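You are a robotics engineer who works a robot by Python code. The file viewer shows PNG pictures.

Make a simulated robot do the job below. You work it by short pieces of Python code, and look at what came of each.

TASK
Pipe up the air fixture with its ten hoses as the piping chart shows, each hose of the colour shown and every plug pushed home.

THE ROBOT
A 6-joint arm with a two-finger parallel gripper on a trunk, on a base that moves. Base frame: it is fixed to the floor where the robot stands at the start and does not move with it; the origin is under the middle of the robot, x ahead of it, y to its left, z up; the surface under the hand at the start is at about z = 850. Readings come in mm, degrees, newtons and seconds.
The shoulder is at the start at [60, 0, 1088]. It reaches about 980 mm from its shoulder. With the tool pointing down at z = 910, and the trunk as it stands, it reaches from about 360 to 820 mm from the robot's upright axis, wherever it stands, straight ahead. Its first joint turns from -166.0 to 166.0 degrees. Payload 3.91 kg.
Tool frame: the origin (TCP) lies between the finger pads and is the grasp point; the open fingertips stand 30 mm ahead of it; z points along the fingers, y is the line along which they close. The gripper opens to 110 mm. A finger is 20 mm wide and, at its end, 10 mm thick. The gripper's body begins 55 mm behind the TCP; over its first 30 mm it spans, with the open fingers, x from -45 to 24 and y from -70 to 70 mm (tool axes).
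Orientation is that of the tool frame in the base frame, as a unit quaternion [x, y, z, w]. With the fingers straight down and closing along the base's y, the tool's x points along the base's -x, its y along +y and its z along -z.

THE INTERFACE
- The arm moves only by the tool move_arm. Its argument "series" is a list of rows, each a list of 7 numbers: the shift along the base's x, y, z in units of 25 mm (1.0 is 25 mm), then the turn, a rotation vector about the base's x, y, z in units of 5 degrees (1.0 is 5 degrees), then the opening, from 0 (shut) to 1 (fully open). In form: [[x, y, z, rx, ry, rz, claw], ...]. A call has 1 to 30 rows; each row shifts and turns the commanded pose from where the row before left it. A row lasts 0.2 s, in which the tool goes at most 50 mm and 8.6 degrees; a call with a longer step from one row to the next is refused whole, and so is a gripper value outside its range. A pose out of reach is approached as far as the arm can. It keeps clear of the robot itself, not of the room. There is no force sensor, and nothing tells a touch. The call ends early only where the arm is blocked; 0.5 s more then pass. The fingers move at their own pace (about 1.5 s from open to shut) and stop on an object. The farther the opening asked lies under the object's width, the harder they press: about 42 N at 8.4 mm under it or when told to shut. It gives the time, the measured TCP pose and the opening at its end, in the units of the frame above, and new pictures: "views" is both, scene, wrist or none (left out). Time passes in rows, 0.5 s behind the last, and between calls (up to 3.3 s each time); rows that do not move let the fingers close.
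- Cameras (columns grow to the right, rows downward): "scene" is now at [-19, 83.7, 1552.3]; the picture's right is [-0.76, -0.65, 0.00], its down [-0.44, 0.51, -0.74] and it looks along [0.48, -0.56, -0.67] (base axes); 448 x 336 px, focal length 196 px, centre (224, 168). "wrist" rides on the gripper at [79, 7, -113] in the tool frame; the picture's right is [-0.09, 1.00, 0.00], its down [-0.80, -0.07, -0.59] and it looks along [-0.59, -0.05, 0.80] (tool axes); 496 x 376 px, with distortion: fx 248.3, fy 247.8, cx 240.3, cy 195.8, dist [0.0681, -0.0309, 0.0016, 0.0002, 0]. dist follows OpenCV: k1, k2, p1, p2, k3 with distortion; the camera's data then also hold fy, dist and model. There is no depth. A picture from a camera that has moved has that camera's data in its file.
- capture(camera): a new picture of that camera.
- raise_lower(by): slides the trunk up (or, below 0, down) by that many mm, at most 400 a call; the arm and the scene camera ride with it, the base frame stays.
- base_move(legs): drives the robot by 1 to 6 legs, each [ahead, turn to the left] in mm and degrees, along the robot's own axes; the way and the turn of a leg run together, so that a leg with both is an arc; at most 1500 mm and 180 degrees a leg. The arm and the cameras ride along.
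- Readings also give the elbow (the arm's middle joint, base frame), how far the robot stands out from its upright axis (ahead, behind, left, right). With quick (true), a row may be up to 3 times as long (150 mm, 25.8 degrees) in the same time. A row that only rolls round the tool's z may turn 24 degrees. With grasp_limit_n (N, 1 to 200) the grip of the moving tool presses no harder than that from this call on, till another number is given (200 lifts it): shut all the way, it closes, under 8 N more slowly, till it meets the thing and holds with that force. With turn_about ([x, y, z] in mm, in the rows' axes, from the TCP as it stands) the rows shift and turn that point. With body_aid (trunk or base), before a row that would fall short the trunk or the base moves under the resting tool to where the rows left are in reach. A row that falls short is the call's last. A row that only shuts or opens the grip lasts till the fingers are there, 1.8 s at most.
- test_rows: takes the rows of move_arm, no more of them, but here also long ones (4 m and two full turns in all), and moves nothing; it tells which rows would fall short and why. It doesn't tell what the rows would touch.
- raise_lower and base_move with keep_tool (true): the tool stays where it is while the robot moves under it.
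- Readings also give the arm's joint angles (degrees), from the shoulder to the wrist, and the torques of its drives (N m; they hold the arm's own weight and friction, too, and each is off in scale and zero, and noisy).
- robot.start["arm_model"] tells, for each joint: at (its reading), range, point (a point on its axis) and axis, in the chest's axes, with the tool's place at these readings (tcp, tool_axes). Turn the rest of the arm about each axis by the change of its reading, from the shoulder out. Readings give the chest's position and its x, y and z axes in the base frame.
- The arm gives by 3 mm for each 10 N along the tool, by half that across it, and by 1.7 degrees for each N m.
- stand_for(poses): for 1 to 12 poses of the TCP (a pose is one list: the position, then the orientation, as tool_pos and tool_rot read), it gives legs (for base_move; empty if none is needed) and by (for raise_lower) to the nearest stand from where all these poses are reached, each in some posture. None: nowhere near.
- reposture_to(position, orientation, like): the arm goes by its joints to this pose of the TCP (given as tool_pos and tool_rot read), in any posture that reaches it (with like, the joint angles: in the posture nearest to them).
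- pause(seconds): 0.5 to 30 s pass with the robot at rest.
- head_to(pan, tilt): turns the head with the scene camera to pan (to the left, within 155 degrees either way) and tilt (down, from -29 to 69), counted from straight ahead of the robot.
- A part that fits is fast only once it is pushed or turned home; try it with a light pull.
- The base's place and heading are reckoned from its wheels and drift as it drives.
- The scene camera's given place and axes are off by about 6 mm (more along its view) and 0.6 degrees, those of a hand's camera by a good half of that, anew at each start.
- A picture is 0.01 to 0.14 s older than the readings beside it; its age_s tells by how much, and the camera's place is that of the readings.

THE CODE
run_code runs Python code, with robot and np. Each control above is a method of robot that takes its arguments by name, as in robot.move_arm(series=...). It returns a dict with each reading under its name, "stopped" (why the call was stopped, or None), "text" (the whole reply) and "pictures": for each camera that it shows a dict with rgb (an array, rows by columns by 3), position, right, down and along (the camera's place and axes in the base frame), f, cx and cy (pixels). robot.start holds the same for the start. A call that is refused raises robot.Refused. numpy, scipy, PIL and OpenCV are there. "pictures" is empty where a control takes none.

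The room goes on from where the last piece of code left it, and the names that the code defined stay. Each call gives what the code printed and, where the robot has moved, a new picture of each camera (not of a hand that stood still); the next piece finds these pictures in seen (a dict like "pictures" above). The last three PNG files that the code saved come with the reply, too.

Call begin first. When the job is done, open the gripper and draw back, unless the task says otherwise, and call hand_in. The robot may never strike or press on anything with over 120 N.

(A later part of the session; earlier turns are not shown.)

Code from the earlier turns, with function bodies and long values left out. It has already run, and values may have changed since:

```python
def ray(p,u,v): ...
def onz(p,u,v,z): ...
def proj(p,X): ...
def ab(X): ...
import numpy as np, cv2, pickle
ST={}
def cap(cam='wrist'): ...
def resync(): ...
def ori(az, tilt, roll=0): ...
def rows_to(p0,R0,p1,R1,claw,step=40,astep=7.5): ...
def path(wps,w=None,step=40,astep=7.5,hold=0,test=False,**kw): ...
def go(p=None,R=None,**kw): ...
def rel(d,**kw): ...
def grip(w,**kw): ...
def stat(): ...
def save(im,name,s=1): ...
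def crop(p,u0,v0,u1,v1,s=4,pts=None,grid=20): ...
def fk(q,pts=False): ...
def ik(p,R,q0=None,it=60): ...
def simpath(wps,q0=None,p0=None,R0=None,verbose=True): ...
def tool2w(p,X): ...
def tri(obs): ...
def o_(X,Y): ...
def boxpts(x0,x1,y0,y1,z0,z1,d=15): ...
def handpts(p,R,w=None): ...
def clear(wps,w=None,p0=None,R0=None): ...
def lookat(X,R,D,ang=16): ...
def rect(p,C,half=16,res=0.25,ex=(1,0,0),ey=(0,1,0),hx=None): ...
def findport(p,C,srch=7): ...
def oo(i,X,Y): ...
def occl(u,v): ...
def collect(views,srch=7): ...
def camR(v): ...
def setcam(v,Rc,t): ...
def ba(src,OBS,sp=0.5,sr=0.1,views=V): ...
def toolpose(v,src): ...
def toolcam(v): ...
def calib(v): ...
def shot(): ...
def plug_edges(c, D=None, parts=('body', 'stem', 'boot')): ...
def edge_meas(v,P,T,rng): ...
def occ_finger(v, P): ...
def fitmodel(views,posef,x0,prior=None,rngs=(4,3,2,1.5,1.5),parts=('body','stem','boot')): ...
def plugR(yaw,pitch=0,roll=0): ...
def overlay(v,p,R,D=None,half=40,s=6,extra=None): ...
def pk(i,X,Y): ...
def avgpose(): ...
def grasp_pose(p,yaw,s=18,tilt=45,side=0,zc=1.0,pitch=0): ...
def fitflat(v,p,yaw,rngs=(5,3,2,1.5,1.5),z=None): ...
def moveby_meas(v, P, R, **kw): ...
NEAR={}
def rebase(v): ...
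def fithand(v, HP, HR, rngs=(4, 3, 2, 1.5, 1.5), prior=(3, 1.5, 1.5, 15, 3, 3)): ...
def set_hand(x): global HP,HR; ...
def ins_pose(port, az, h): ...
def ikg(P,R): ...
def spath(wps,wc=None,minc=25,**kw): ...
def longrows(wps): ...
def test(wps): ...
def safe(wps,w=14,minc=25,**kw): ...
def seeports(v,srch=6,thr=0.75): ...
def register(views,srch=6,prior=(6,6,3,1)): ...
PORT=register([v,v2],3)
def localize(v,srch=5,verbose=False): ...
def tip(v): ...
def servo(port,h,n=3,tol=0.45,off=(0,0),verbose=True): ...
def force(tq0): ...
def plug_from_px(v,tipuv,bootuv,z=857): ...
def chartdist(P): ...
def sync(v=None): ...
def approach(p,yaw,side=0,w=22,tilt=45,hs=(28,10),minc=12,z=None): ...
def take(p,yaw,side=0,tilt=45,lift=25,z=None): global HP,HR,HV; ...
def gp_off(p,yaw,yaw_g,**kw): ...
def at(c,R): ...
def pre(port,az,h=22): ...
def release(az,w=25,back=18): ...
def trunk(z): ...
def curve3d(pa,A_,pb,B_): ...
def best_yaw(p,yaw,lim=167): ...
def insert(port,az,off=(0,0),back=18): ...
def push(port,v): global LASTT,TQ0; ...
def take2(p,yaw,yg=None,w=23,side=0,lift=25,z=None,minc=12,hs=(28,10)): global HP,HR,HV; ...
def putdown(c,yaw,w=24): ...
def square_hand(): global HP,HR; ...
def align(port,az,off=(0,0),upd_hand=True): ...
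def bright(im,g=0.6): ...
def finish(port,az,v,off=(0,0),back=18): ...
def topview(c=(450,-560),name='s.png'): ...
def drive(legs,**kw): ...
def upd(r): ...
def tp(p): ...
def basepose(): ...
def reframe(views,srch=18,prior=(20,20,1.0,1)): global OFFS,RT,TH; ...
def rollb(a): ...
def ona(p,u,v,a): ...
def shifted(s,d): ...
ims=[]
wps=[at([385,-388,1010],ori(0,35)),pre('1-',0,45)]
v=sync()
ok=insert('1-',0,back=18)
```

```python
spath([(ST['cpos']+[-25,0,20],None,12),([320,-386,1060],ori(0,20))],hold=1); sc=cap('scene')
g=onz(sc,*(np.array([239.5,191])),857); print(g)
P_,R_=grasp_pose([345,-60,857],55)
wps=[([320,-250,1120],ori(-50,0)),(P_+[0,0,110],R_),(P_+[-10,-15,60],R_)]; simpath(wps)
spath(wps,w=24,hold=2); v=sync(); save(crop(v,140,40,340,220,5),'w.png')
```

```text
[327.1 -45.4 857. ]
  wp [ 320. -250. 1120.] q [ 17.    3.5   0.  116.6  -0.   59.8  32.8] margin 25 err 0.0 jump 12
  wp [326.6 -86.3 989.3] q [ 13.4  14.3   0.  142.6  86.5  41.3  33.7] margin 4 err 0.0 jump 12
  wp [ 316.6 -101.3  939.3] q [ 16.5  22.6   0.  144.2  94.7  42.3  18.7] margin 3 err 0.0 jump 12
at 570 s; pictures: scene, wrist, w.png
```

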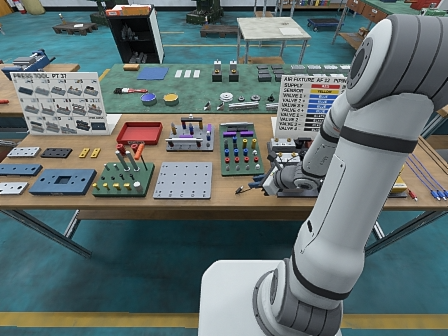

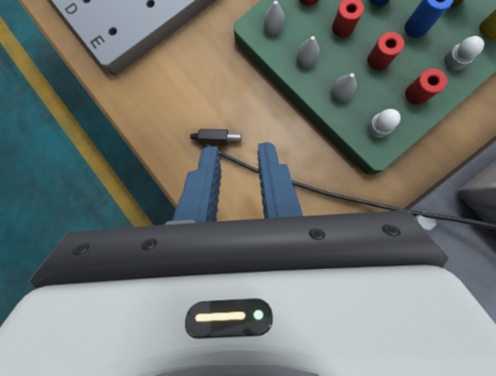

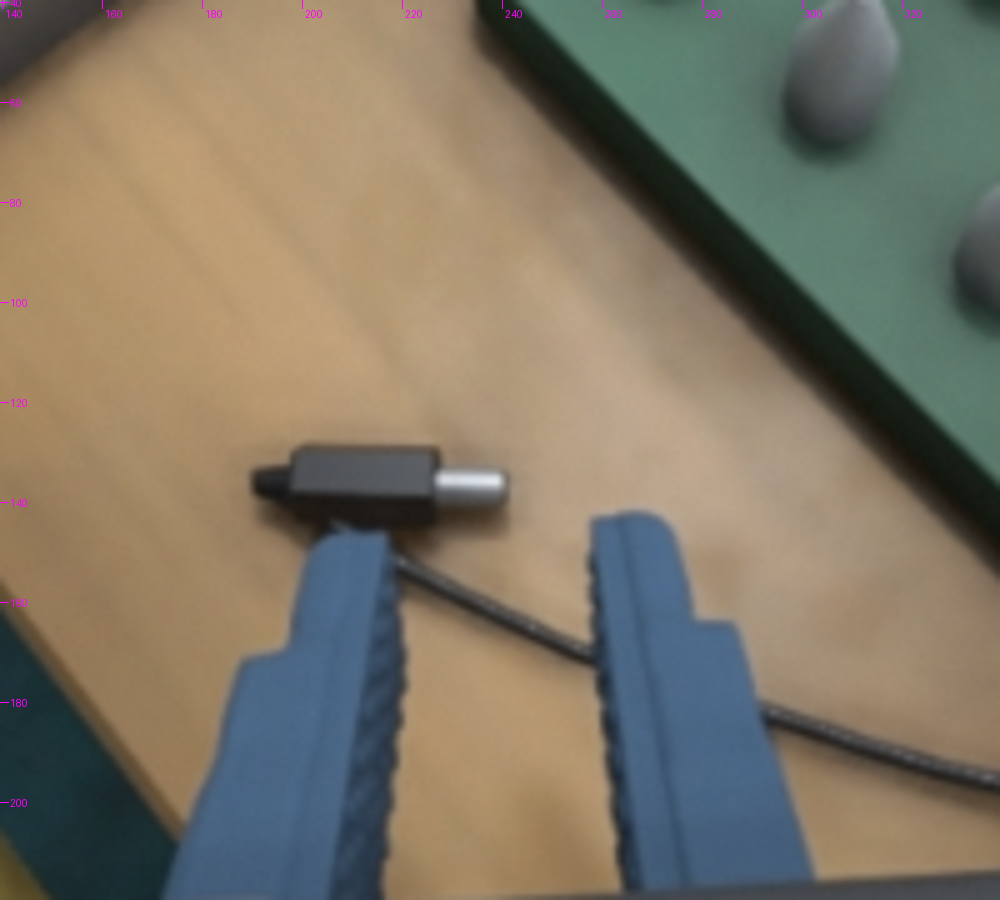

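```python
p,yaw,L=plug_from_px(v,(241,136.8),(189.7,135.6)); p,yaw,info=fitflat(v,p,yaw,(3,2,1.5,1.5)); print(p,yaw,L,info)
print('hose',onz(v,220,153,852),onz(v,258,171,852),onz(v,339,195,852))
def vgrasp(p,yaw,az,s=8,w=23,zt=855.0):
    c=p-plugR(yaw)[:,0]*s; R=ori(az,0); P_=np.r_[c[:2],zt+30]
    spath([(np.r_[ST['cpos'][:2],max(ST['cpos'][2],960)],None),(P_+[0,0,70],R),(P_+[0,0,22],R)],w=w,hold=2); v=sync()
    p2,y2,info=fitflat(v,p,yaw,(4,3,2,1.5)); print('  refit',p2-p,round(y2-yaw,1),info['n'],info['med'])
    if info['med']<0.5 and np.linalg.norm(p2-p)<4: p,yaw=p2,y2
    c=p-plugR(yaw)[:,0]*s; P_=np.r_[c[:2],zt+30]; tq0=ST['tq'].copy(); go(P_,R,step=6,hold=2); v=shot(); print('  at',v['tpos']-P_,ST['tq']-tq0)
    grip(0); upd(robot.pause(seconds=0.5)); print('  w',ST['w']); return shot()
v1=vgrasp(p,yaw,yaw); save(bright(crop(v1,180,100,300,220,5),.75),'w.png')
```

```text
[341.5 -45.2 857. ] -41.47905076883064 48.070246044877486 {'n': 49, 'med': 0.2, 'sd': array([0.1, 0.1, 0.4])}
hose [327.1 -50.8 852. ] [343.8 -87.  852. ] [ 385.3 -149.7  852. ]
  refit [-0.9  0.9  0. ] -0.4 51 0.24
  at [ 0.4 -0.3 -1. ] [ 0.  -0.8 -0.   0.6 -0.  -0.1 -0. ]
  w 14.2
at 576 s; pictures: scene, wrist, w.png
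```

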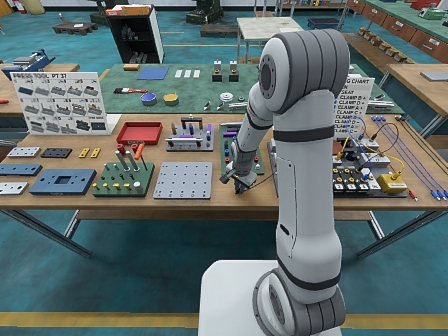

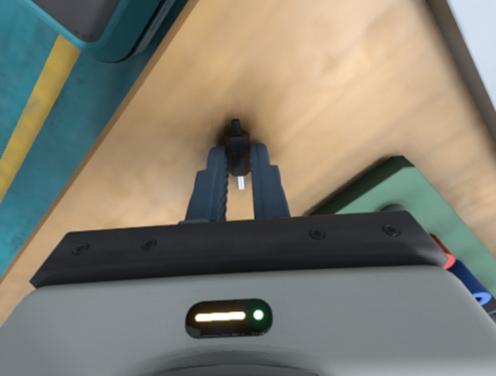

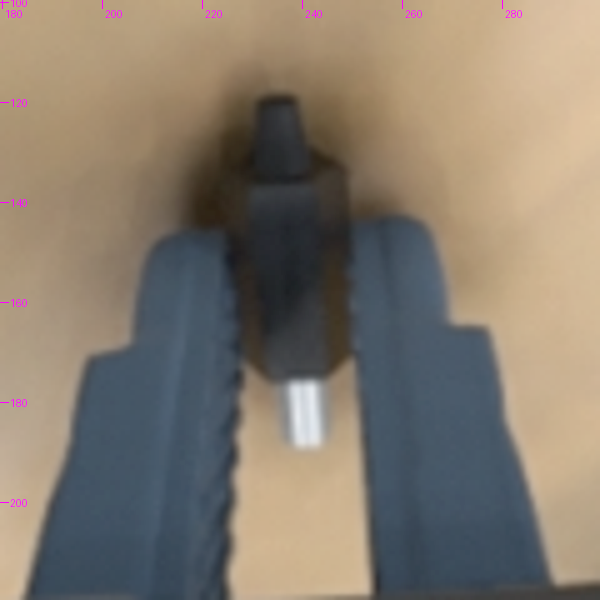

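```python
rel([0,0,15],step=6,hold=1); v1=shot()
wps=[([335,-25,900],ori(10,0))]; spath(wps,step=10,astep=5,hold=1); v2=shot(); sc=cap('scene')
save(np.hstack([bright(crop(v,140,80,340,230,4),.75) for v in(v1,v2)]),'w.png'); save(crop(sc,200,140,340,220,6),'s.png')
```

```text
at 580 s; pictures: scene, wrist, w.png, s.png
```

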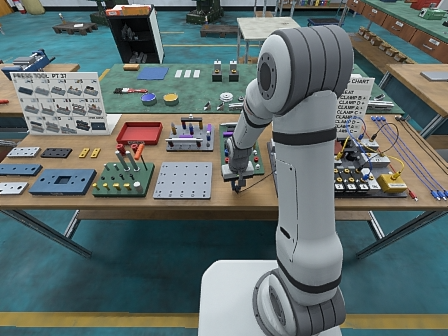

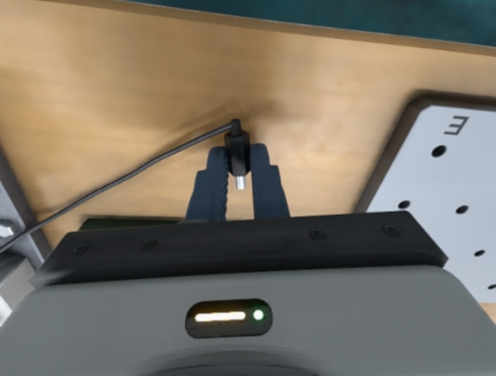

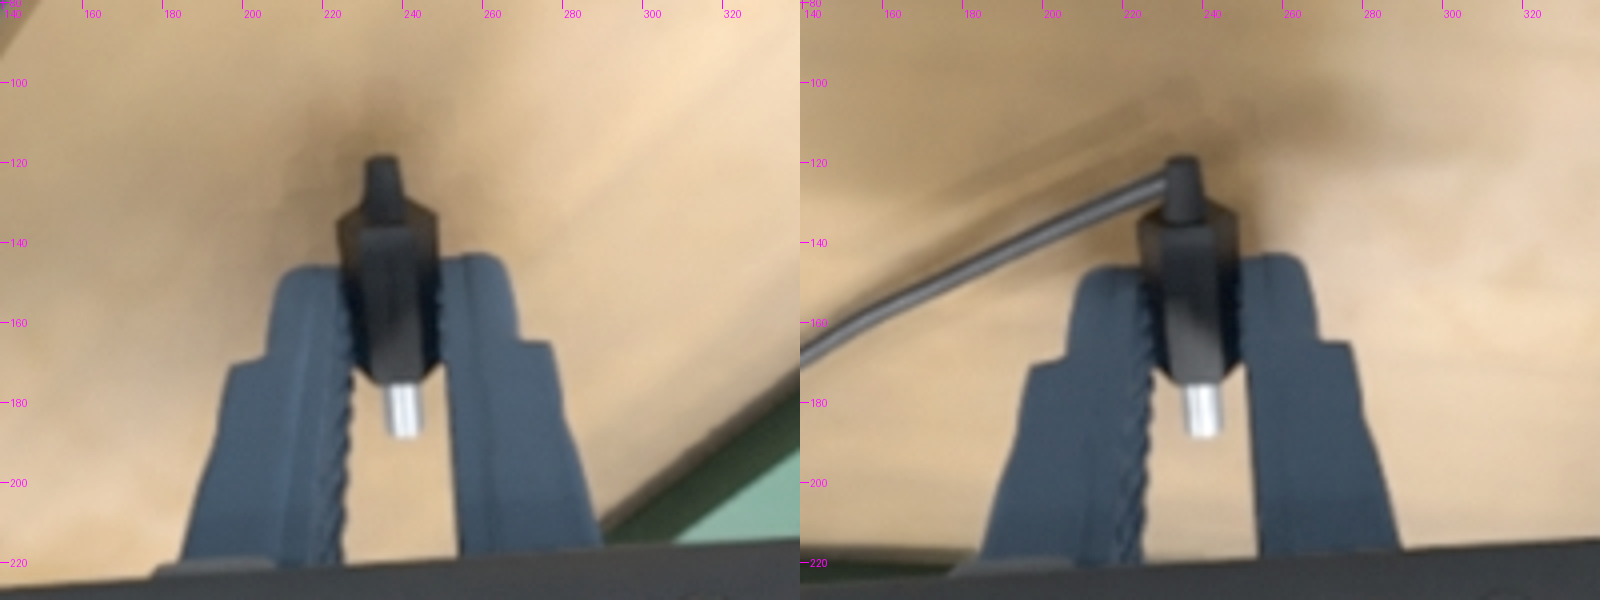

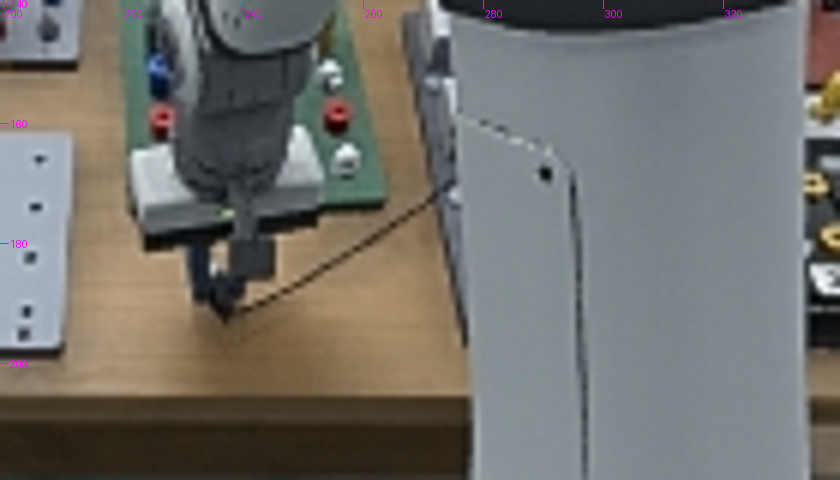

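```python
spath([([330,5,895],ori(60,0)),([328,15,893],ori(95,0)),([328,15,884.6],None,4)],step=10,astep=5,hold=1); grip(26); rel([0,0,30],step=10,hold=1); v=sync()
p,yaw,info=fitflat(v,np.array([328,15,857])+plugR(95)[:,0]*8,95,(5,4,3,2,1.5)); print(p,yaw,info); save(overlay(v,p,plugR(yaw),half=60,s=4),'s.png')
P_,R_=grasp_pose(p,yaw)
wps=[([328,15,1020],None),([330,0,1040],ori(0,0)),(P_+[0,0,130],R_),(P_+[0,0,50],R_)]; simpath(wps)
spath(wps,w=24,hold=2); v=sync(); p,yaw,info=fitflat(v,p,yaw,(4,3,2,1.5)); print(p,yaw,info); save(overlay(v,p,plugR(yaw),half=60,s=4),'w.png')
```

```text
[326.4  21.4 857. ] 98.32042369003332 {'n': 62, 'med': 0.13, 'sd': array([0.1, 0.1, 0.2])}
  wp [ 328.   15. 1020.] q [-20.8  13.6   0.  121.8   0.1  44.7 -74.4] margin 22 err 0.0 jump 4
  wp [ 330.    0. 1040.] q [-18.8  11.3   0.  121.2   0.   47.5  18.6] margin 22 err 0.0 jump 5
  wp [ 331.   -10.4 1009.3] q [  2.8  21.    0.  125.4  53.9  59.1  39.1] margin 22 err 0.0 jump 5
  wp [331.  -10.4 929.3] q [  2.8  31.5   0.  126.5  60.5  52.8  27.4] margin 20 err 0.0 jump 5
[326.   22.2 857. ] 98.45272612335253 {'n': 68, 'med': 0.18, 'sd': array([0.1, 0.1, 0.3])}
at 593 s; pictures: scene, wrist, s.png, w.png
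```

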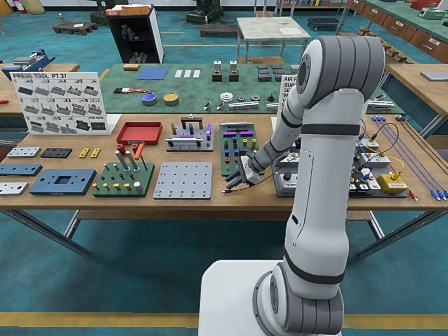

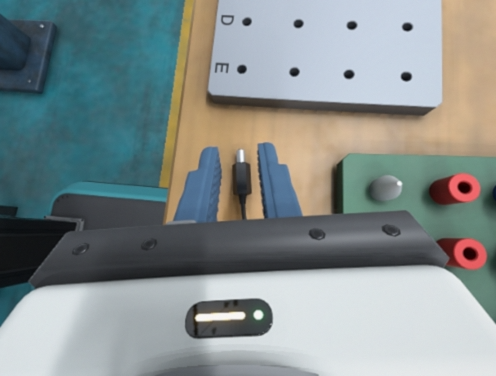

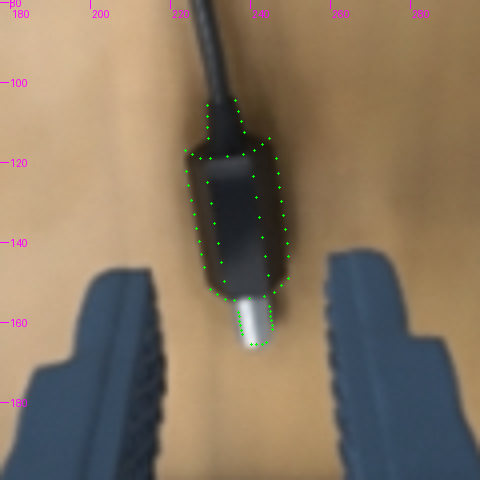

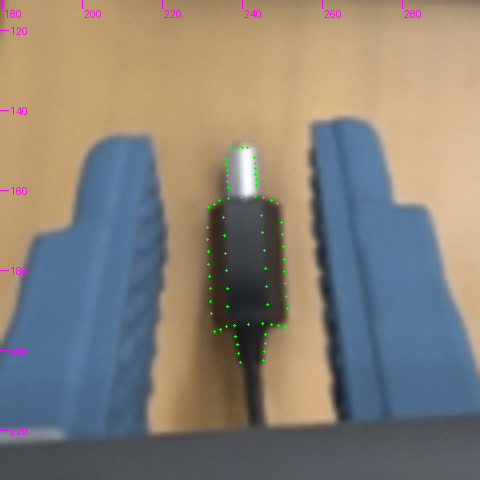

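```python
take2(p,yaw,w=24)
spath([at([335,-20,980],ori(-82,-35)),at([370,-150,1160],ori(-70,-10))],step=20,astep=5); trunk(1150)
wps=[at([430,-330,1260],ori(-50,15)),at([530,-470,1200],ori(-45,35)),at([600,-440,1110],ori(-45,45)),at([600,-330,1030],ori(-45,45)),pre('B-',-45,55)]; simpath(wps); print(clear(wps,14))
spath(wps,step=18,astep=5,hold=2); v=sync(); sc=cap('scene'); save(crop(sc,240,110,400,220,6),'s.png')
```

```text
h 28 d [ 0.9 -0.3  0. ] 0.1 65 0.17
  h 10 d [-0.7 -0.2  0. ] 0.1 66 0.18
  touch [(1.9, -0.1), (0.7, -1.0), (0.6, 3.6)] closed 0.3 3.5 HP [ 7.7  0.  38.3] 59 0.27
  w 14.6 inhand [ 0.1  0.4 -0.1  2.2  0.   0.2] 47 0.12
  w 14.6 lifted [-0.1  0.3 -0.   0.2 -0.2  0.2] 49 0.26 HP [ 7.8 -0.1 38.4]
  wp [ 428.6 -328.1 1299.1] q [18.7 11.   0.  90.2 -8.4 66.2 33.7] margin 42 err 0.0 jump 4
  wp [ 519.1 -458.9 1235.9] q [ 25.9  23.7   0.   86.6 -17.8  37.5  29.9] margin 42 err 0.0 jump 5
  wp [ 584.8 -424.7 1142.7] q [ 19.1  32.9   0.   90.8 -52.5  22.7  69.1] margin 42 err 0.1 jump 13
  wp [ 584.8 -314.7 1062.7] q [  8.3  36.2   0.   99.7 -78.6  25.4 105.1] margin 42 err 0.1 jump 13
  wp [ 571.8 -271.1 1012.9] q [  3.9  39.2   0.  104.  -90.   27.4 121.6] margin 42 err 0.1 jump 13
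[(376, 1164), (254, 1206), (142, 1114), (114, 1034), (106, 985)]
at 614 s; pictures: scene, wrist, w.png, s.png
```

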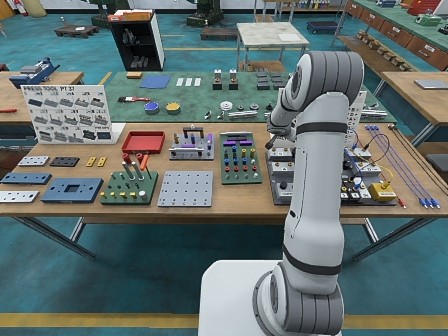

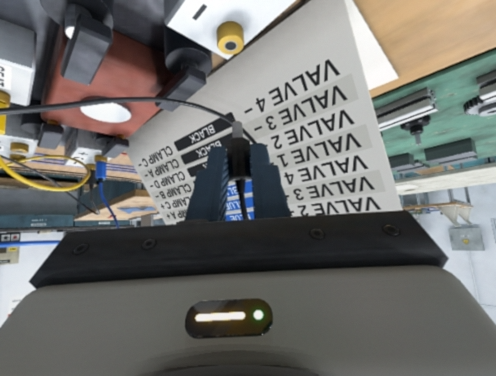

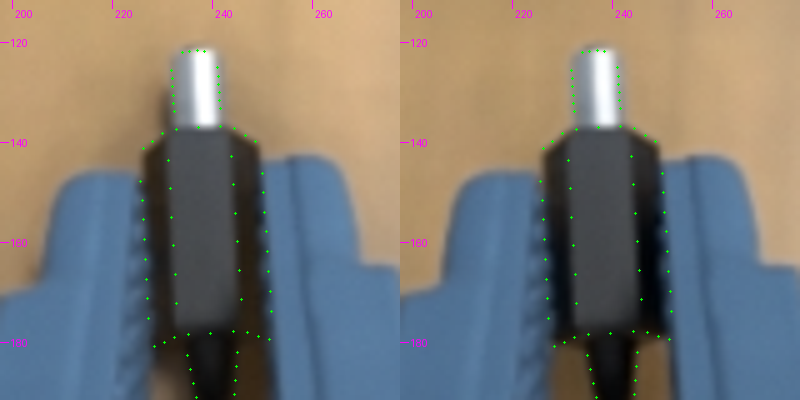

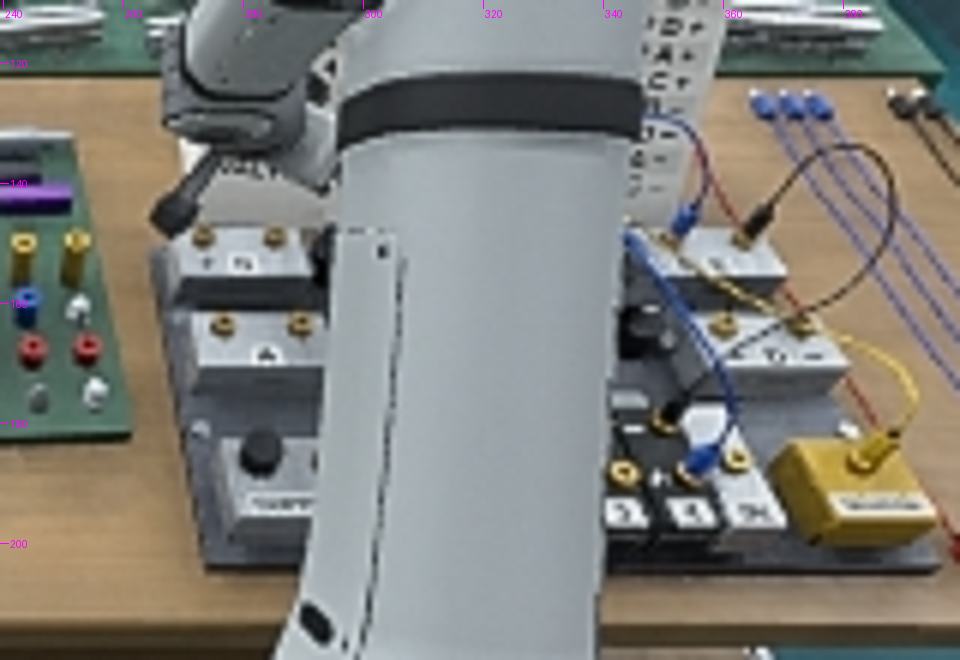

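```python
v=align('B-',-45); save(bright(crop(v,120,40,360,230,4,proj(v,PORT['B-'])),.75),'w.png')
```

```text
hand [ 0.   0.1  0.  -2.1 -0.2  0.1] 40 0.24
  aligned [-0.2  0.2  2.4] ['A-', 'B+']
at 618 s; pictures: scene, wrist, w.png
```

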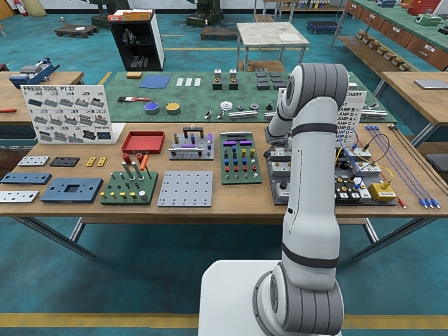

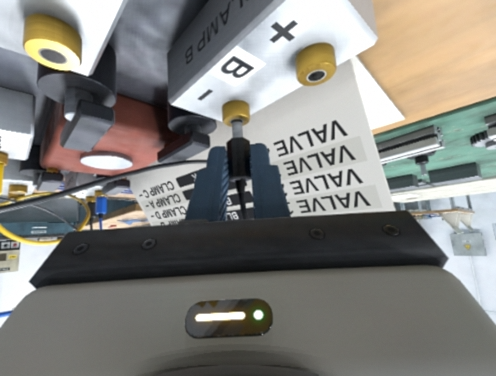

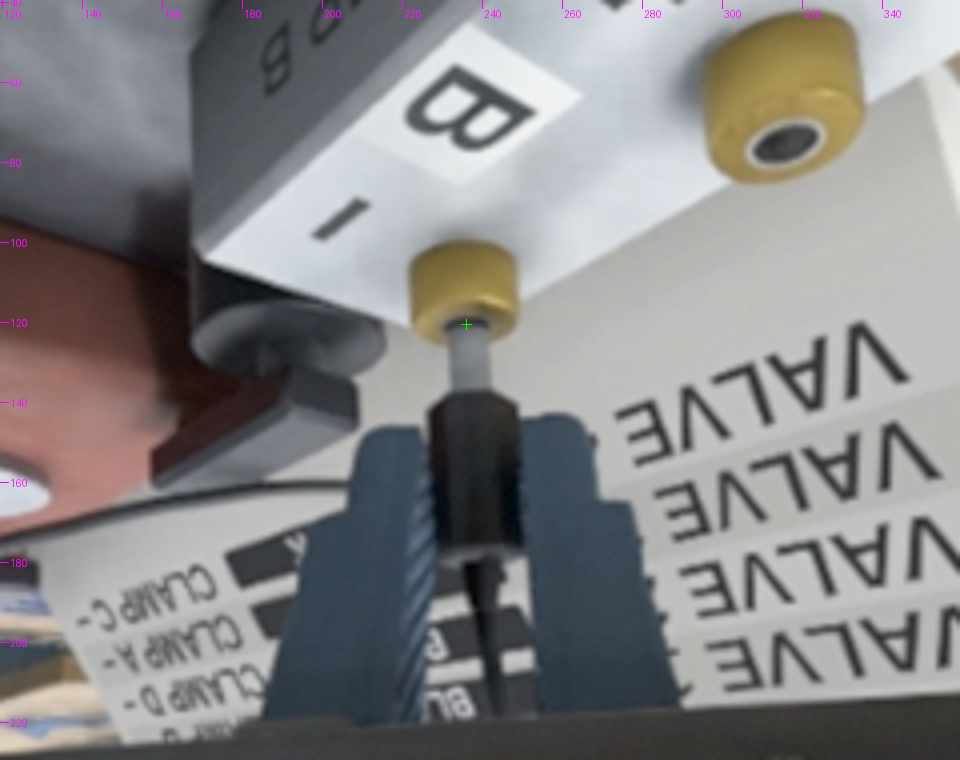

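```python
ok=finish('B-',-45,v,back=18); print(ok)
if ok:
    spath([(ST['cpos']+[-30,30,40],None,15),(ST['cpos']+[-80,70,150],ori(-45,20)),([440,-330,1230],ori(0,-10))],hold=1,w=100,wc=100)
    spath([([470,-420,1230],ori(0,-12))],hold=2); v=sync(); save(bright(crop(v,20,0,480,230,3,grid=50),.8),'s.png')
```

```text
push [(0.2, 0), (-0.7, 3), (-1.9, 4), (-3.0, 5), (-5.5, 6), (-6.0, 9), (-7.0, 12), (-10.6, 12), (-11.5, 14), (-11.7, 20)] xy [ 0.  -0.4]
  pull [ -0.   -0.3 -11.5] [-1.4  3.6 -4.6]
True
at 631 s; pictures: scene, wrist, w.png, s.png
```

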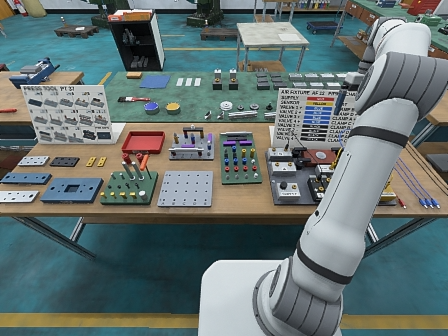

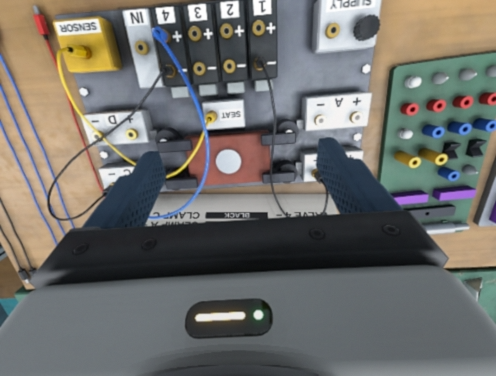

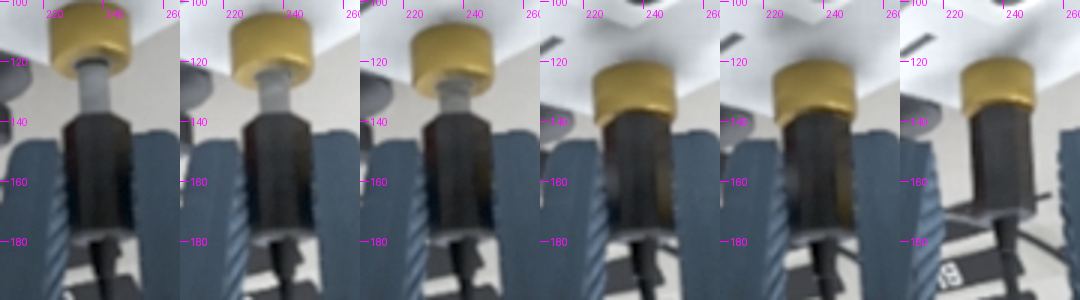

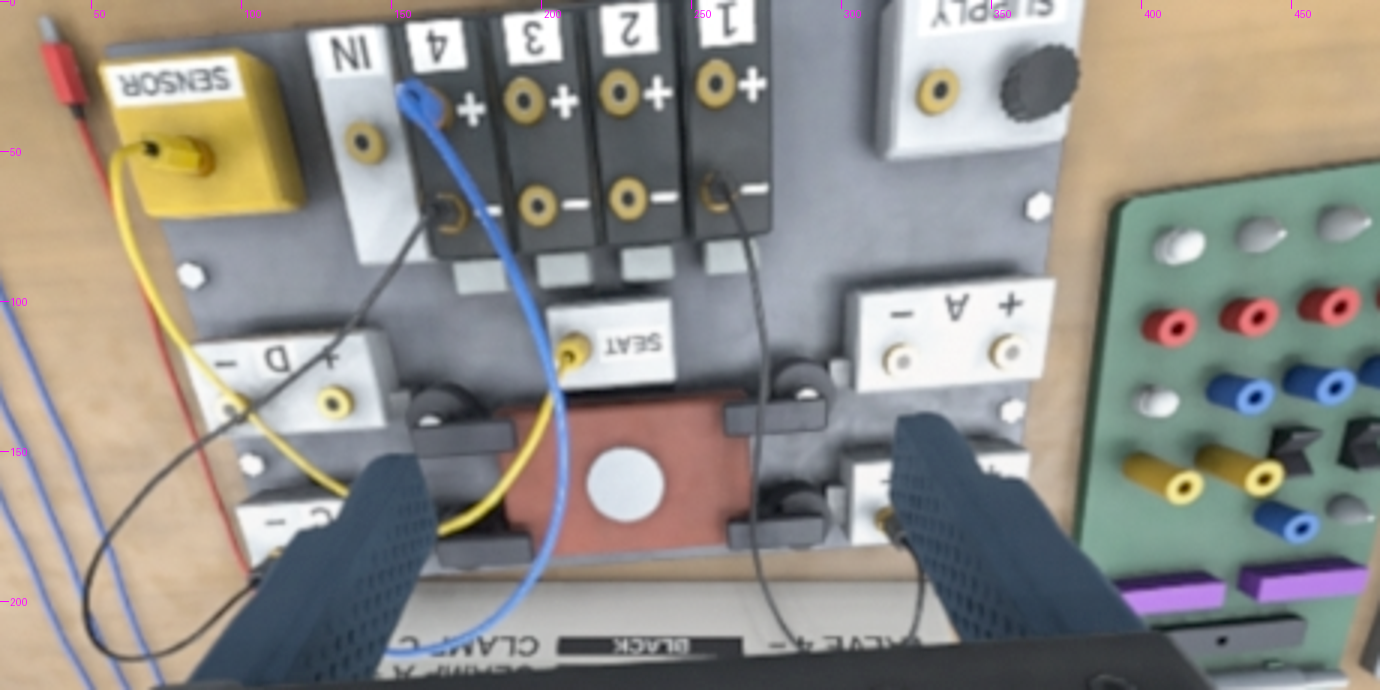

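```python
bp,bh=basepose(); print(bp,bh)
spath([([bp[0]+460,bp[1],1280],ori(0,0))],w=24,wc=100)
drive([[-15,0],[0,-90],[490,0],[0,90]])
upd(robot.head_to(pan=-10,tilt=50))
spath([([430,-480,1210],ori(0,-10))],w=100,wc=100,hold=2); v1=sync(); reframe([v1],24)
v1=shot(); spath([([440,-380,1190],ori(-20,-10))],hold=2); v2=sync(); reframe([v1,v2],5); print(basepose())
```

```text
[-119.2 -131.1] -0.2
drive None (array([-126.3, -628.3]), np.float64(0.3))
reframe [2.9, 12.2, -0.13, 0.25] ['A+', '2-', '3-', '1+', '2+', '3+', 'IN', 'SUPPLY'] res 0.16
reframe [0.19, 0.05, -0.37, -0.0] ['A+', '2-', '3-', '1+', '2+', '3+', 'IN', 'SUPPLY', 'D+', '2-', '3-', '1+', '2+', '3+', 'IN', 'SUPPLY'] res 0.36
(array([-130. , -638.2]), np.float64(0.0))
at 650 s; pictures: scene, wrist
```

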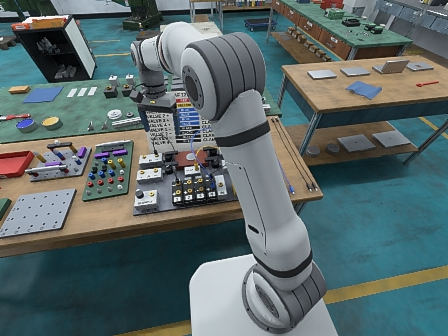

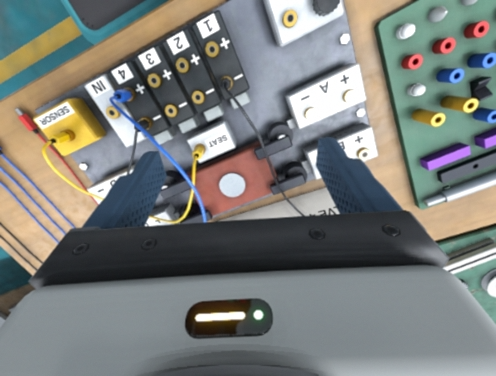

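```python
spath([([360,-800,1200],ori(0,-10)),([365,-930,1020],ori(0,-40))],w=22,wc=100); trunk(980)
spath([([365,-930,925],ori(0,-45))],hold=2); v=sync()
ims=[]
for k,c in dict(b2=(296,-831),b3=(296,-858),b4=(296,-886),k2=(300,-974),k3=(300,-1001)).items():
    best=None
    for da in(-4,0,4):
        p,yaw,info=fitflat(v,[c[0]+da,c[1]],180,(4,3,2,1.5,1.5))
        if best is None or info['n']/(info['med']+.1)>best[2]['n']/(best[2]['med']+.1): best=(p,yaw,info)
    p,yaw,info=best; NEAR[k]=(p,yaw); print(k,p,round(yaw,1),info['n'],info['med']); ims.append(overlay(v,p,plugR(yaw),half=32,s=4))
save(np.hstack(ims),'w.png')
```

```text
b2 [ 296.9 -832.1  857. ] 179.9 58 0.2
b3 [ 296.9 -857.3  857. ] 179.0 58 0.17
b4 [ 296.7 -884.9  857. ] 179.0 58 0.19
k2 [ 298.9 -973.8  857. ] 181.7 30 0.2
k3 [  295.6 -1001.9   857. ] 181.5 27 0.15
at 659 s; pictures: scene, wrist, w.png
```

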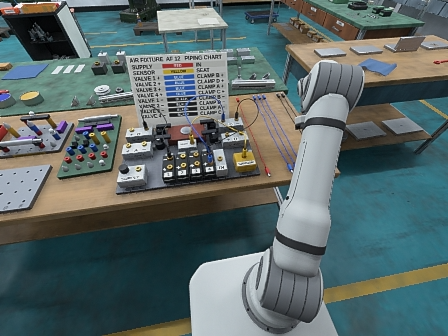

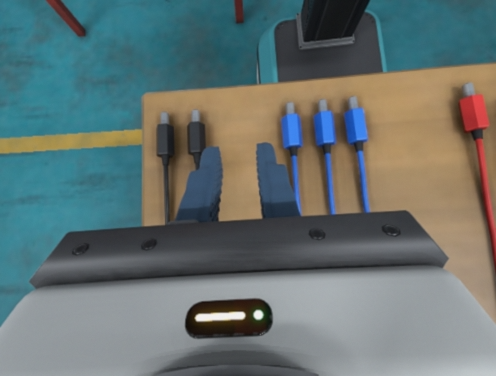

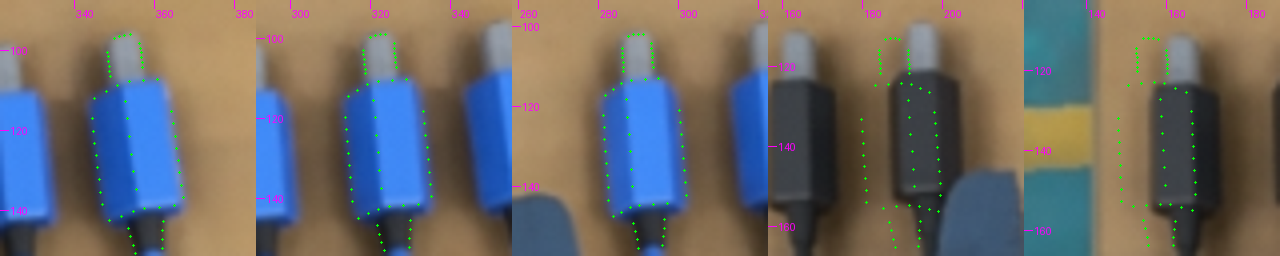

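```python
def findplug(v,c,yaw,r=8,ry=0):
    S=[]
    for da in np.arange(-r,r+.1,1.5):
        for db in np.arange(-r,r+.1,1.5):
            for dy in (np.arange(-ry,ry+.1,5) if ry else [0]):
                p=np.array([c[0]+da,c[1]+db,857.]); R=plugR(yaw+dy)
                if not S: P,T,w=plug_edges(R.T@(v['position']-p))
                Pw=P@R.T+p; m,n,q=edge_meas(v,Pw,T@R.T,1.5); d=np.abs(((proj(v,Pw)-m)*n).sum(1))
                S.append(((q*w*(d<1.2)).sum(),p,yaw+dy))
    S.sort(key=lambda a:-a[0]); return fitflat(v,S[0][1],S[0][2],(2,1.5,1.5))
ims=[]
for k,c in dict(k2=(297,-968),k3=(296,-996)).items():
    p,yaw,info=findplug(v,c,180); NEAR[k]=(p,yaw); print(k,p,round(yaw,1),info['n'],info['med']); ims.append(overlay(v,p,plugR(yaw),half=32,s=4))
save(np.hstack(ims),'s.png')
p,yaw=NEAR['k2']; P_,R_=grasp_pose(p,yaw,side=-1.4); spath([(P_+[0,0,40],R_)],w=21.5)
take2(p,yaw,w=21.5,side=-1.4)
```

```text
k2 [ 296.3 -967.7  857. ] 179.6 48 0.17
k3 [ 296.1 -995.3  857. ] 180.1 57 0.19
  h 28 d [-0.6 -0.2  0. ] -0.5 66 0.26
  h 10 d [0.7 0.2 0. ] 0.4 68 0.18
  touch [(2.5, 0.0), (1.4, -0.1), (0.1, 3.2)] closed -0.1 2.8 HP [ 7.2  0.  37.4] 61 0.18
  w 14.6 inhand [-0.2  0.1 -0.  -0.4  0.1 -0.1] 48 0.17
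  w 14.6 lifted [-0.   0.4 -0.1  2.3  0.   0.6] 48 0.19 HP [ 7.1 -0.1 37.3]
at 666 s; pictures: scene, wrist, s.png, w.png
```

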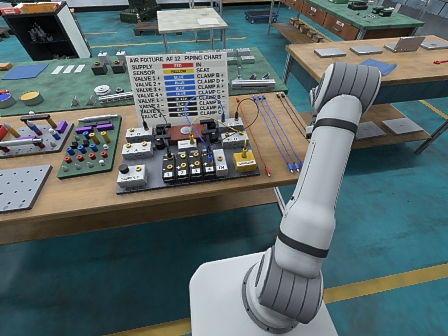

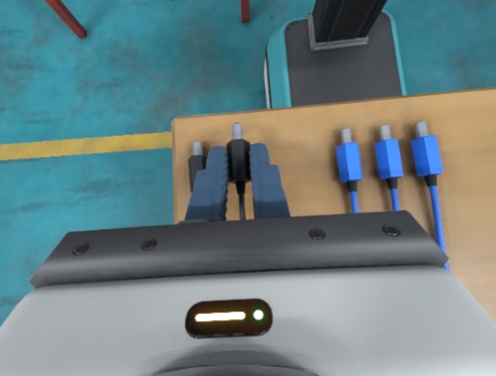

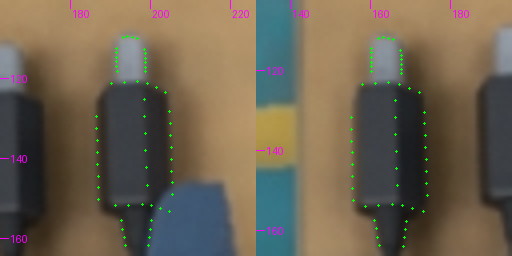

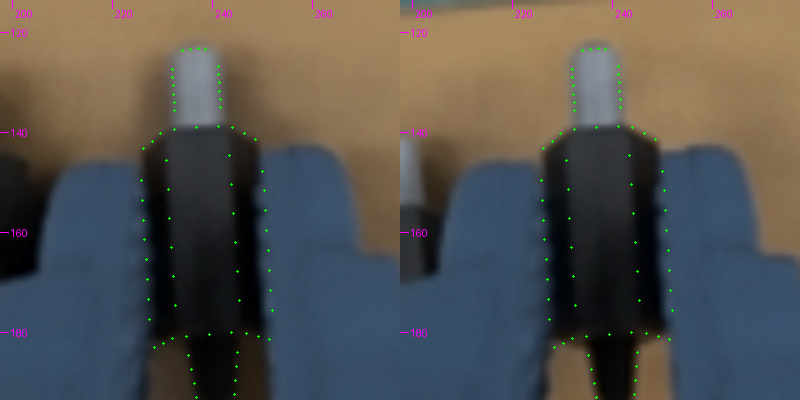

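```python
def hang_carry(b0):
    spath([at([330,b0,960],ori(0,-30)),at([360,b0,1080],ori(0,-10))],step=22,astep=5); trunk(1180)
    wps=[at([400,b0+5,1230],ori(5,5)),at([390,b0+10,1400],ori(20,15)),at([360,b0+30,1470],ori(45,15))]
    spath(wps,step=13,astep=4,hold=5); s1=cap('scene')
    wps=[at([300,-800,1470],ori(75,10)),at([295,-620,1470],ori(80,5)),at([295,-400,1470],ori(80,10)),at([300,-200,1465],ori(80,20)),at([340,-40,1430],ori(80,30))]
    simpath(wps); upd(robot.head_to(pan=35,tilt=45))
    spath(wps,step=12,astep=4,hold=10); upd(robot.pause(seconds=3)); return s1,cap('scene')
s1,s2=hang_carry(-965)
save(np.hstack([crop(s1,220,60,400,260,4),crop(s2,130,60,310,260,4)]),'s.png')
```

```text
wp [ 300.  -799.5 1508. ] q [  28.5    3.7    0.    71.1   10.2  107.2 -100.6] margin 7 err 0.0 jump 5
  wp [ 295.6 -616.2 1507.8] q [ -0.7  -3.3   0.   78.6   5.  103.7 -78.1] margin 7 err 0.0 jump 5
  wp [ 295.  -399.5 1508. ] q [-29.6   4.    0.   70.8   7.8  98.7 -48.9] margin 7 err 0.0 jump 5
  wp [ 298.8 -206.  1502.5] q [-45.5  19.5   0.   52.5  11.2  91.3 -32.6] margin 7 err 0.0 jump 5
  wp [ 337.7  -52.3 1465.8] q [-51.2  48.8   0.    9.4  14.   94.7 -24.3] margin 7 err 2.5 jump 18
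UNSAFE: margin 7 err 2.5 jump 18 [(655, 1476), (651, 1477), (655, 1477), (666, 1471), (635, 1435)] would fall short: row 5 (row 5: the arm is stretched; short by 5.0 mm and 0.0 degrees; no clear posture reaches the last pose from here; it does with the base 200.0 mm ahead and 0.0 to the left; it does with the tool turned by [26.0, -16.0, 0.0] degrees about the base axes; with body_aid the robot looks for a place from which the rows are in reach)
  wp [ 300.  -799.5 1508. ] q [  28.5    3.7    0.    71.1   10.2  107.2 -100.6] margin 7 err 0.0 jump 5
  wp [ 295.6 -616.2 1507.8] q [ -0.7  -3.3   0.   78.6   5.  103.7 -78.1] margin 7 err 0.0 jump 5
  wp [ 295.  -399.5 1508. ] q [-29.6   4.    0.   70.8   7.8  98.7 -48.9] margin 7 err 0.0 jump 5
  wp [ 298.8 -206.  1502.5] q [-45.5  19.5   0.   52.5  11.2  91.3 -32.6] margin 7 err 0.0 jump 5
  wp [ 337.7  -52.3 1465.8] q [-51.2  48.8   0.    9.4  14.   94.7 -24.3] margin 7 err 2.5 jump 18
Traceback (most recent call last):
  File "code92", line 9, in <module>
    s1,s2=hang_carry(-965)
          ~~~~~~~~~~^^^^^^
  File "code92", line 8, in hang_carry
    spath(wps,step=12,astep=4,hold=10); upd(robot.pause(seconds=3)); return s1,cap('scene')
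    ~~~~~^^^^^^^^^^^^^^^^^^^^^^^^^^^^^
  File "code28", line 11, in spath
    safe(wps,ST['w'] if wc is None else wc,minc); r=path(wps,**kw)
    ~~~~^^^^^^^^^^^^^^^^^^^^^^^^^^^^^^^^^^^^^^^^
  File "code30", line 5, in safe
    print('UNSAFE: margin %.0f err %.1f jump %.0f'%(m,e,j),c,t); simpath(wps); raise RuntimeError('unsafe')
                                                                               ^^^^^^^^^^^^^^^^^^^^^^^^^^^^
RuntimeError: unsafe
at 683 s; pictures: scene, wrist
```

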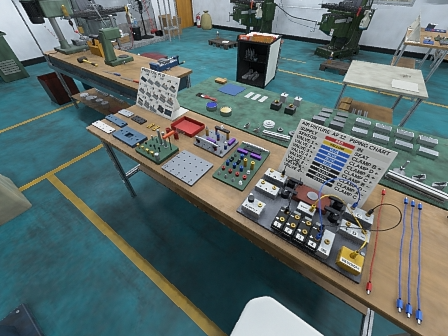

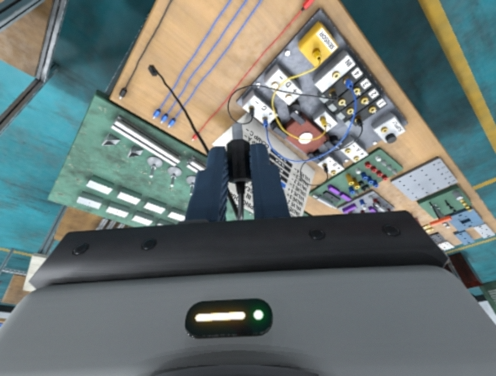

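```python
def carry_left():
    wps=[at([300,-800,1470],ori(75,10)),at([295,-620,1470],ori(80,5)),at([295,-400,1470],ori(80,12)),at([300,-200,1465],ori(80,30)),at([335,-50,1430],ori(75,40))]
    spath(wps,step=12,astep=4,hold=10); upd(robot.pause(seconds=3)); return cap('scene'),shot()
s2,v=carry_left(); save(crop(s2,150,90,290,250,6),'s.png'); stat()
```

```text
pos [ 331.4  -67.8 1462.2] err [ 1.3  0.1 -0.9] [0.2 0.5 0.1] w 14.6 q [-50.2  27.7   0.   51.8  17.9  64.4 -27.2] t 707.9
at 708 s; pictures: scene, wrist, s.png
```

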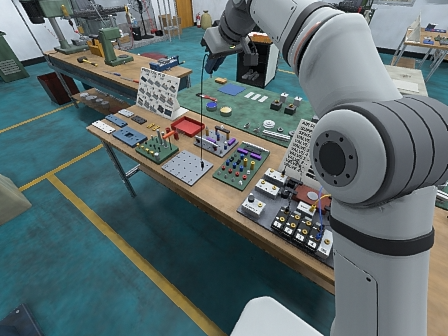

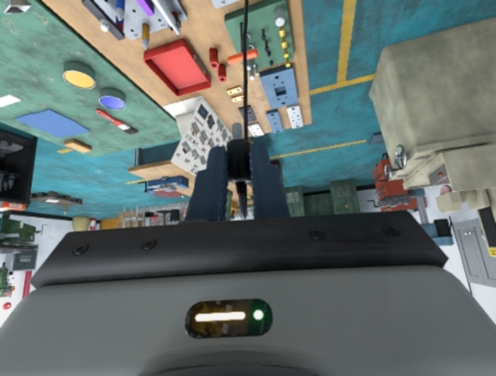

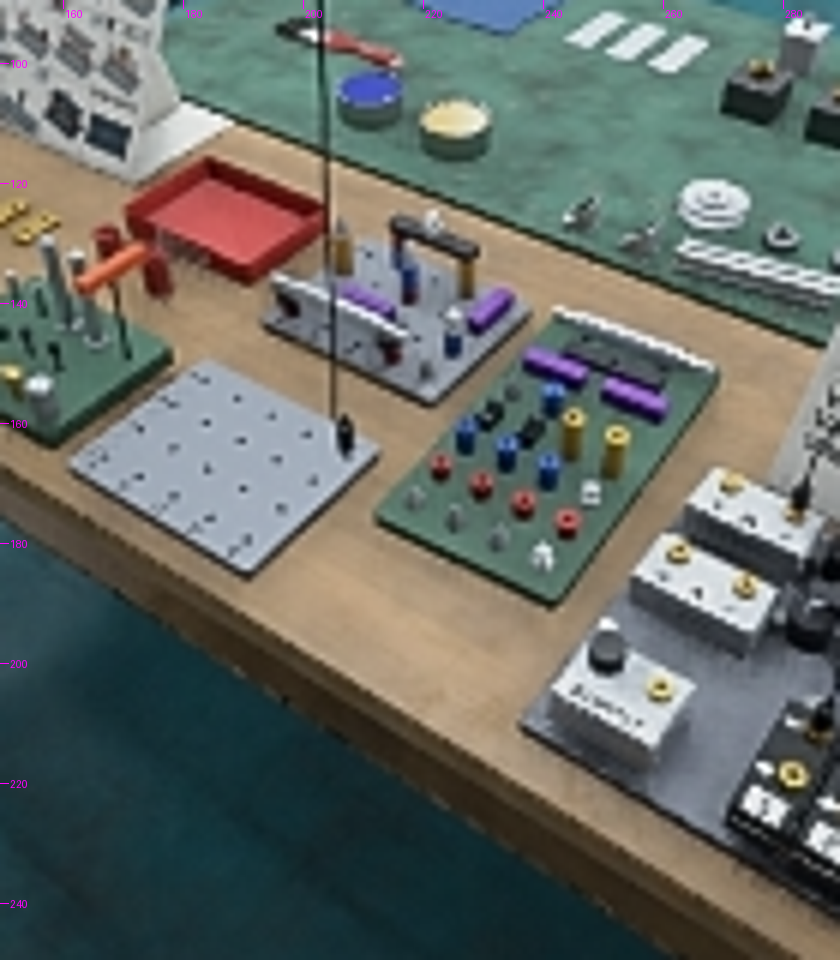

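```python
print(ona(s2,206.7,165.5,347),ona(s2,203,95,347))
ims=[]
def snap(): 
    s=cap('scene'); ims.append(crop(s,185,150,255,215,4))
snap()
Rh=ori(75,35)
for c,R in(([330,-45,1345],Rh),([330,-55,1322],Rh),([330,-85,1305],Rh),([330,-130,1285],Rh),([330,-200,1258],ori(75,30))):
    spath([at(c,R)],step=7); snap()
save(np.hstack(ims),'s.png')
```

```text
[ 347.    -1.1 1005.4] [ 347.   -12.1 1344. ]
at 723 s; pictures: scene, wrist, s.png
```

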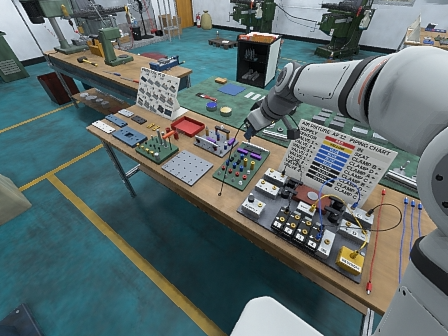

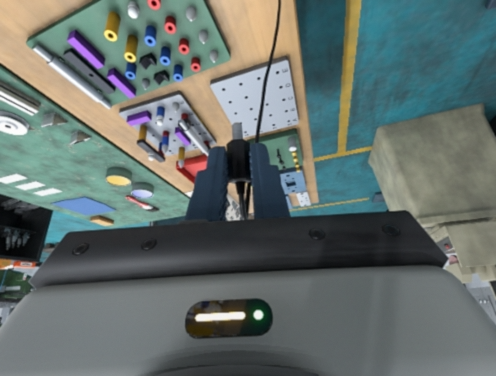

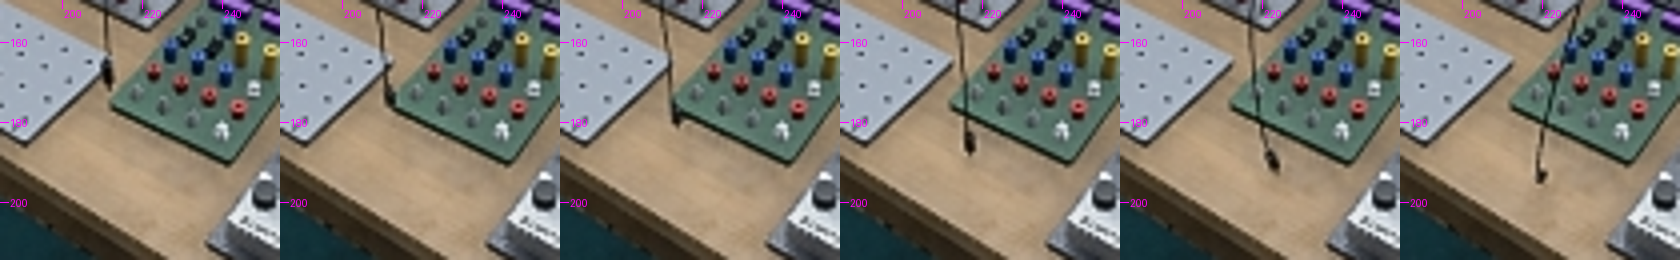

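```python
upd(robot.pause(seconds=1)); s=cap('scene'); save(crop(s,195,165,255,215,12),'s.png'); print(onz(s,219.3,194.5,855), onz(s,219.3,192,880))
```

```text
[336.6 -77.3 855. ] [333.8 -80.  880. ]
at 727 s; pictures: scene, wrist, s.png
```

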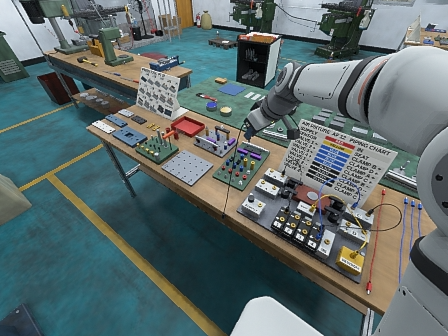

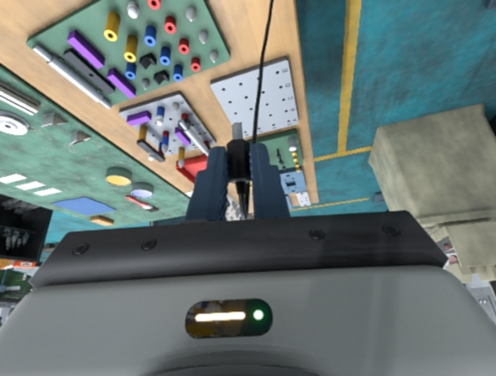

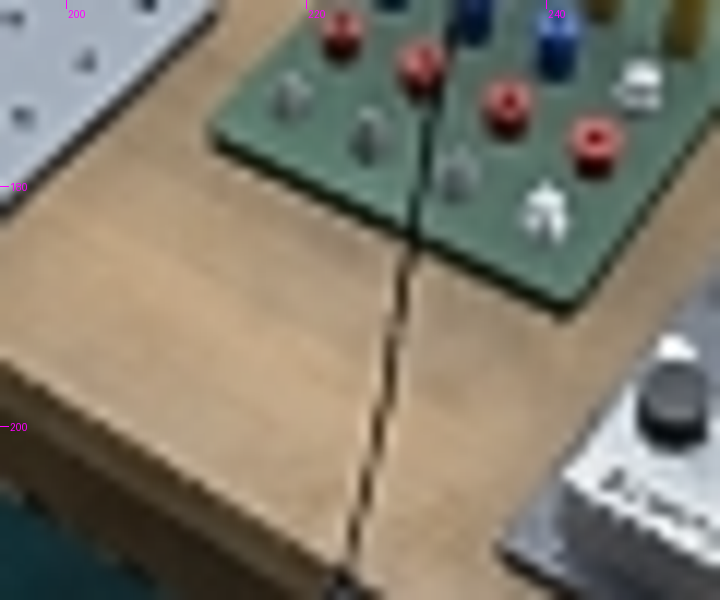

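```python
ims=[]
spath([at([310,-200,1340],ori(75,30))],step=7); snap()
spath([at([335,-45,1345],ori(75,35))],step=5,hold=10); 
for i in range(4): upd(robot.pause(seconds=2.3)); snap()
save(np.hstack(ims),'s.png')
```

```text
at 748 s; pictures: scene, wrist, s.png
```

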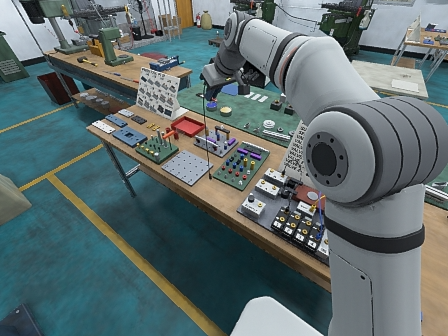

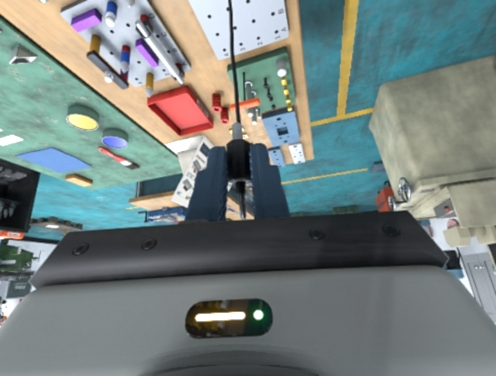

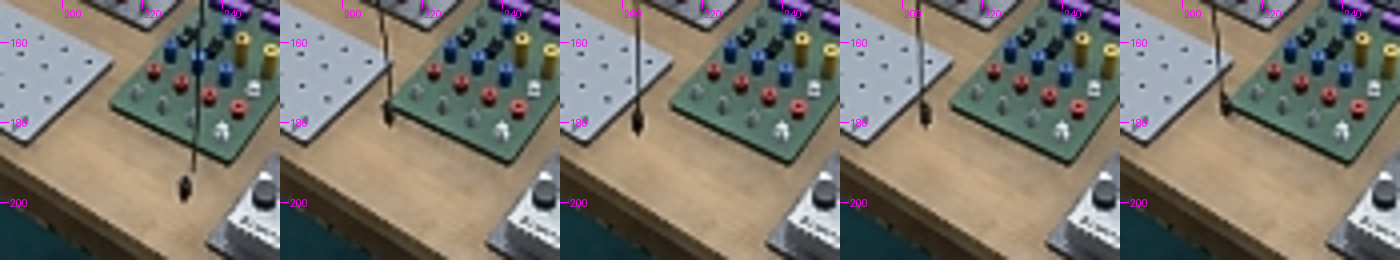

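```python
ims=[]
spath([at([335,-55,1285],ori(75,35)),at([335,-120,1215],ori(75,35))],step=16); snap()
spath([at([335,-210,1190],ori(75,30))],step=10); snap(); upd(robot.pause(seconds=1)); snap()
save(np.hstack(ims),'s.png',1.6)
```

```text
at 758 s; pictures: scene, wrist, s.png
```

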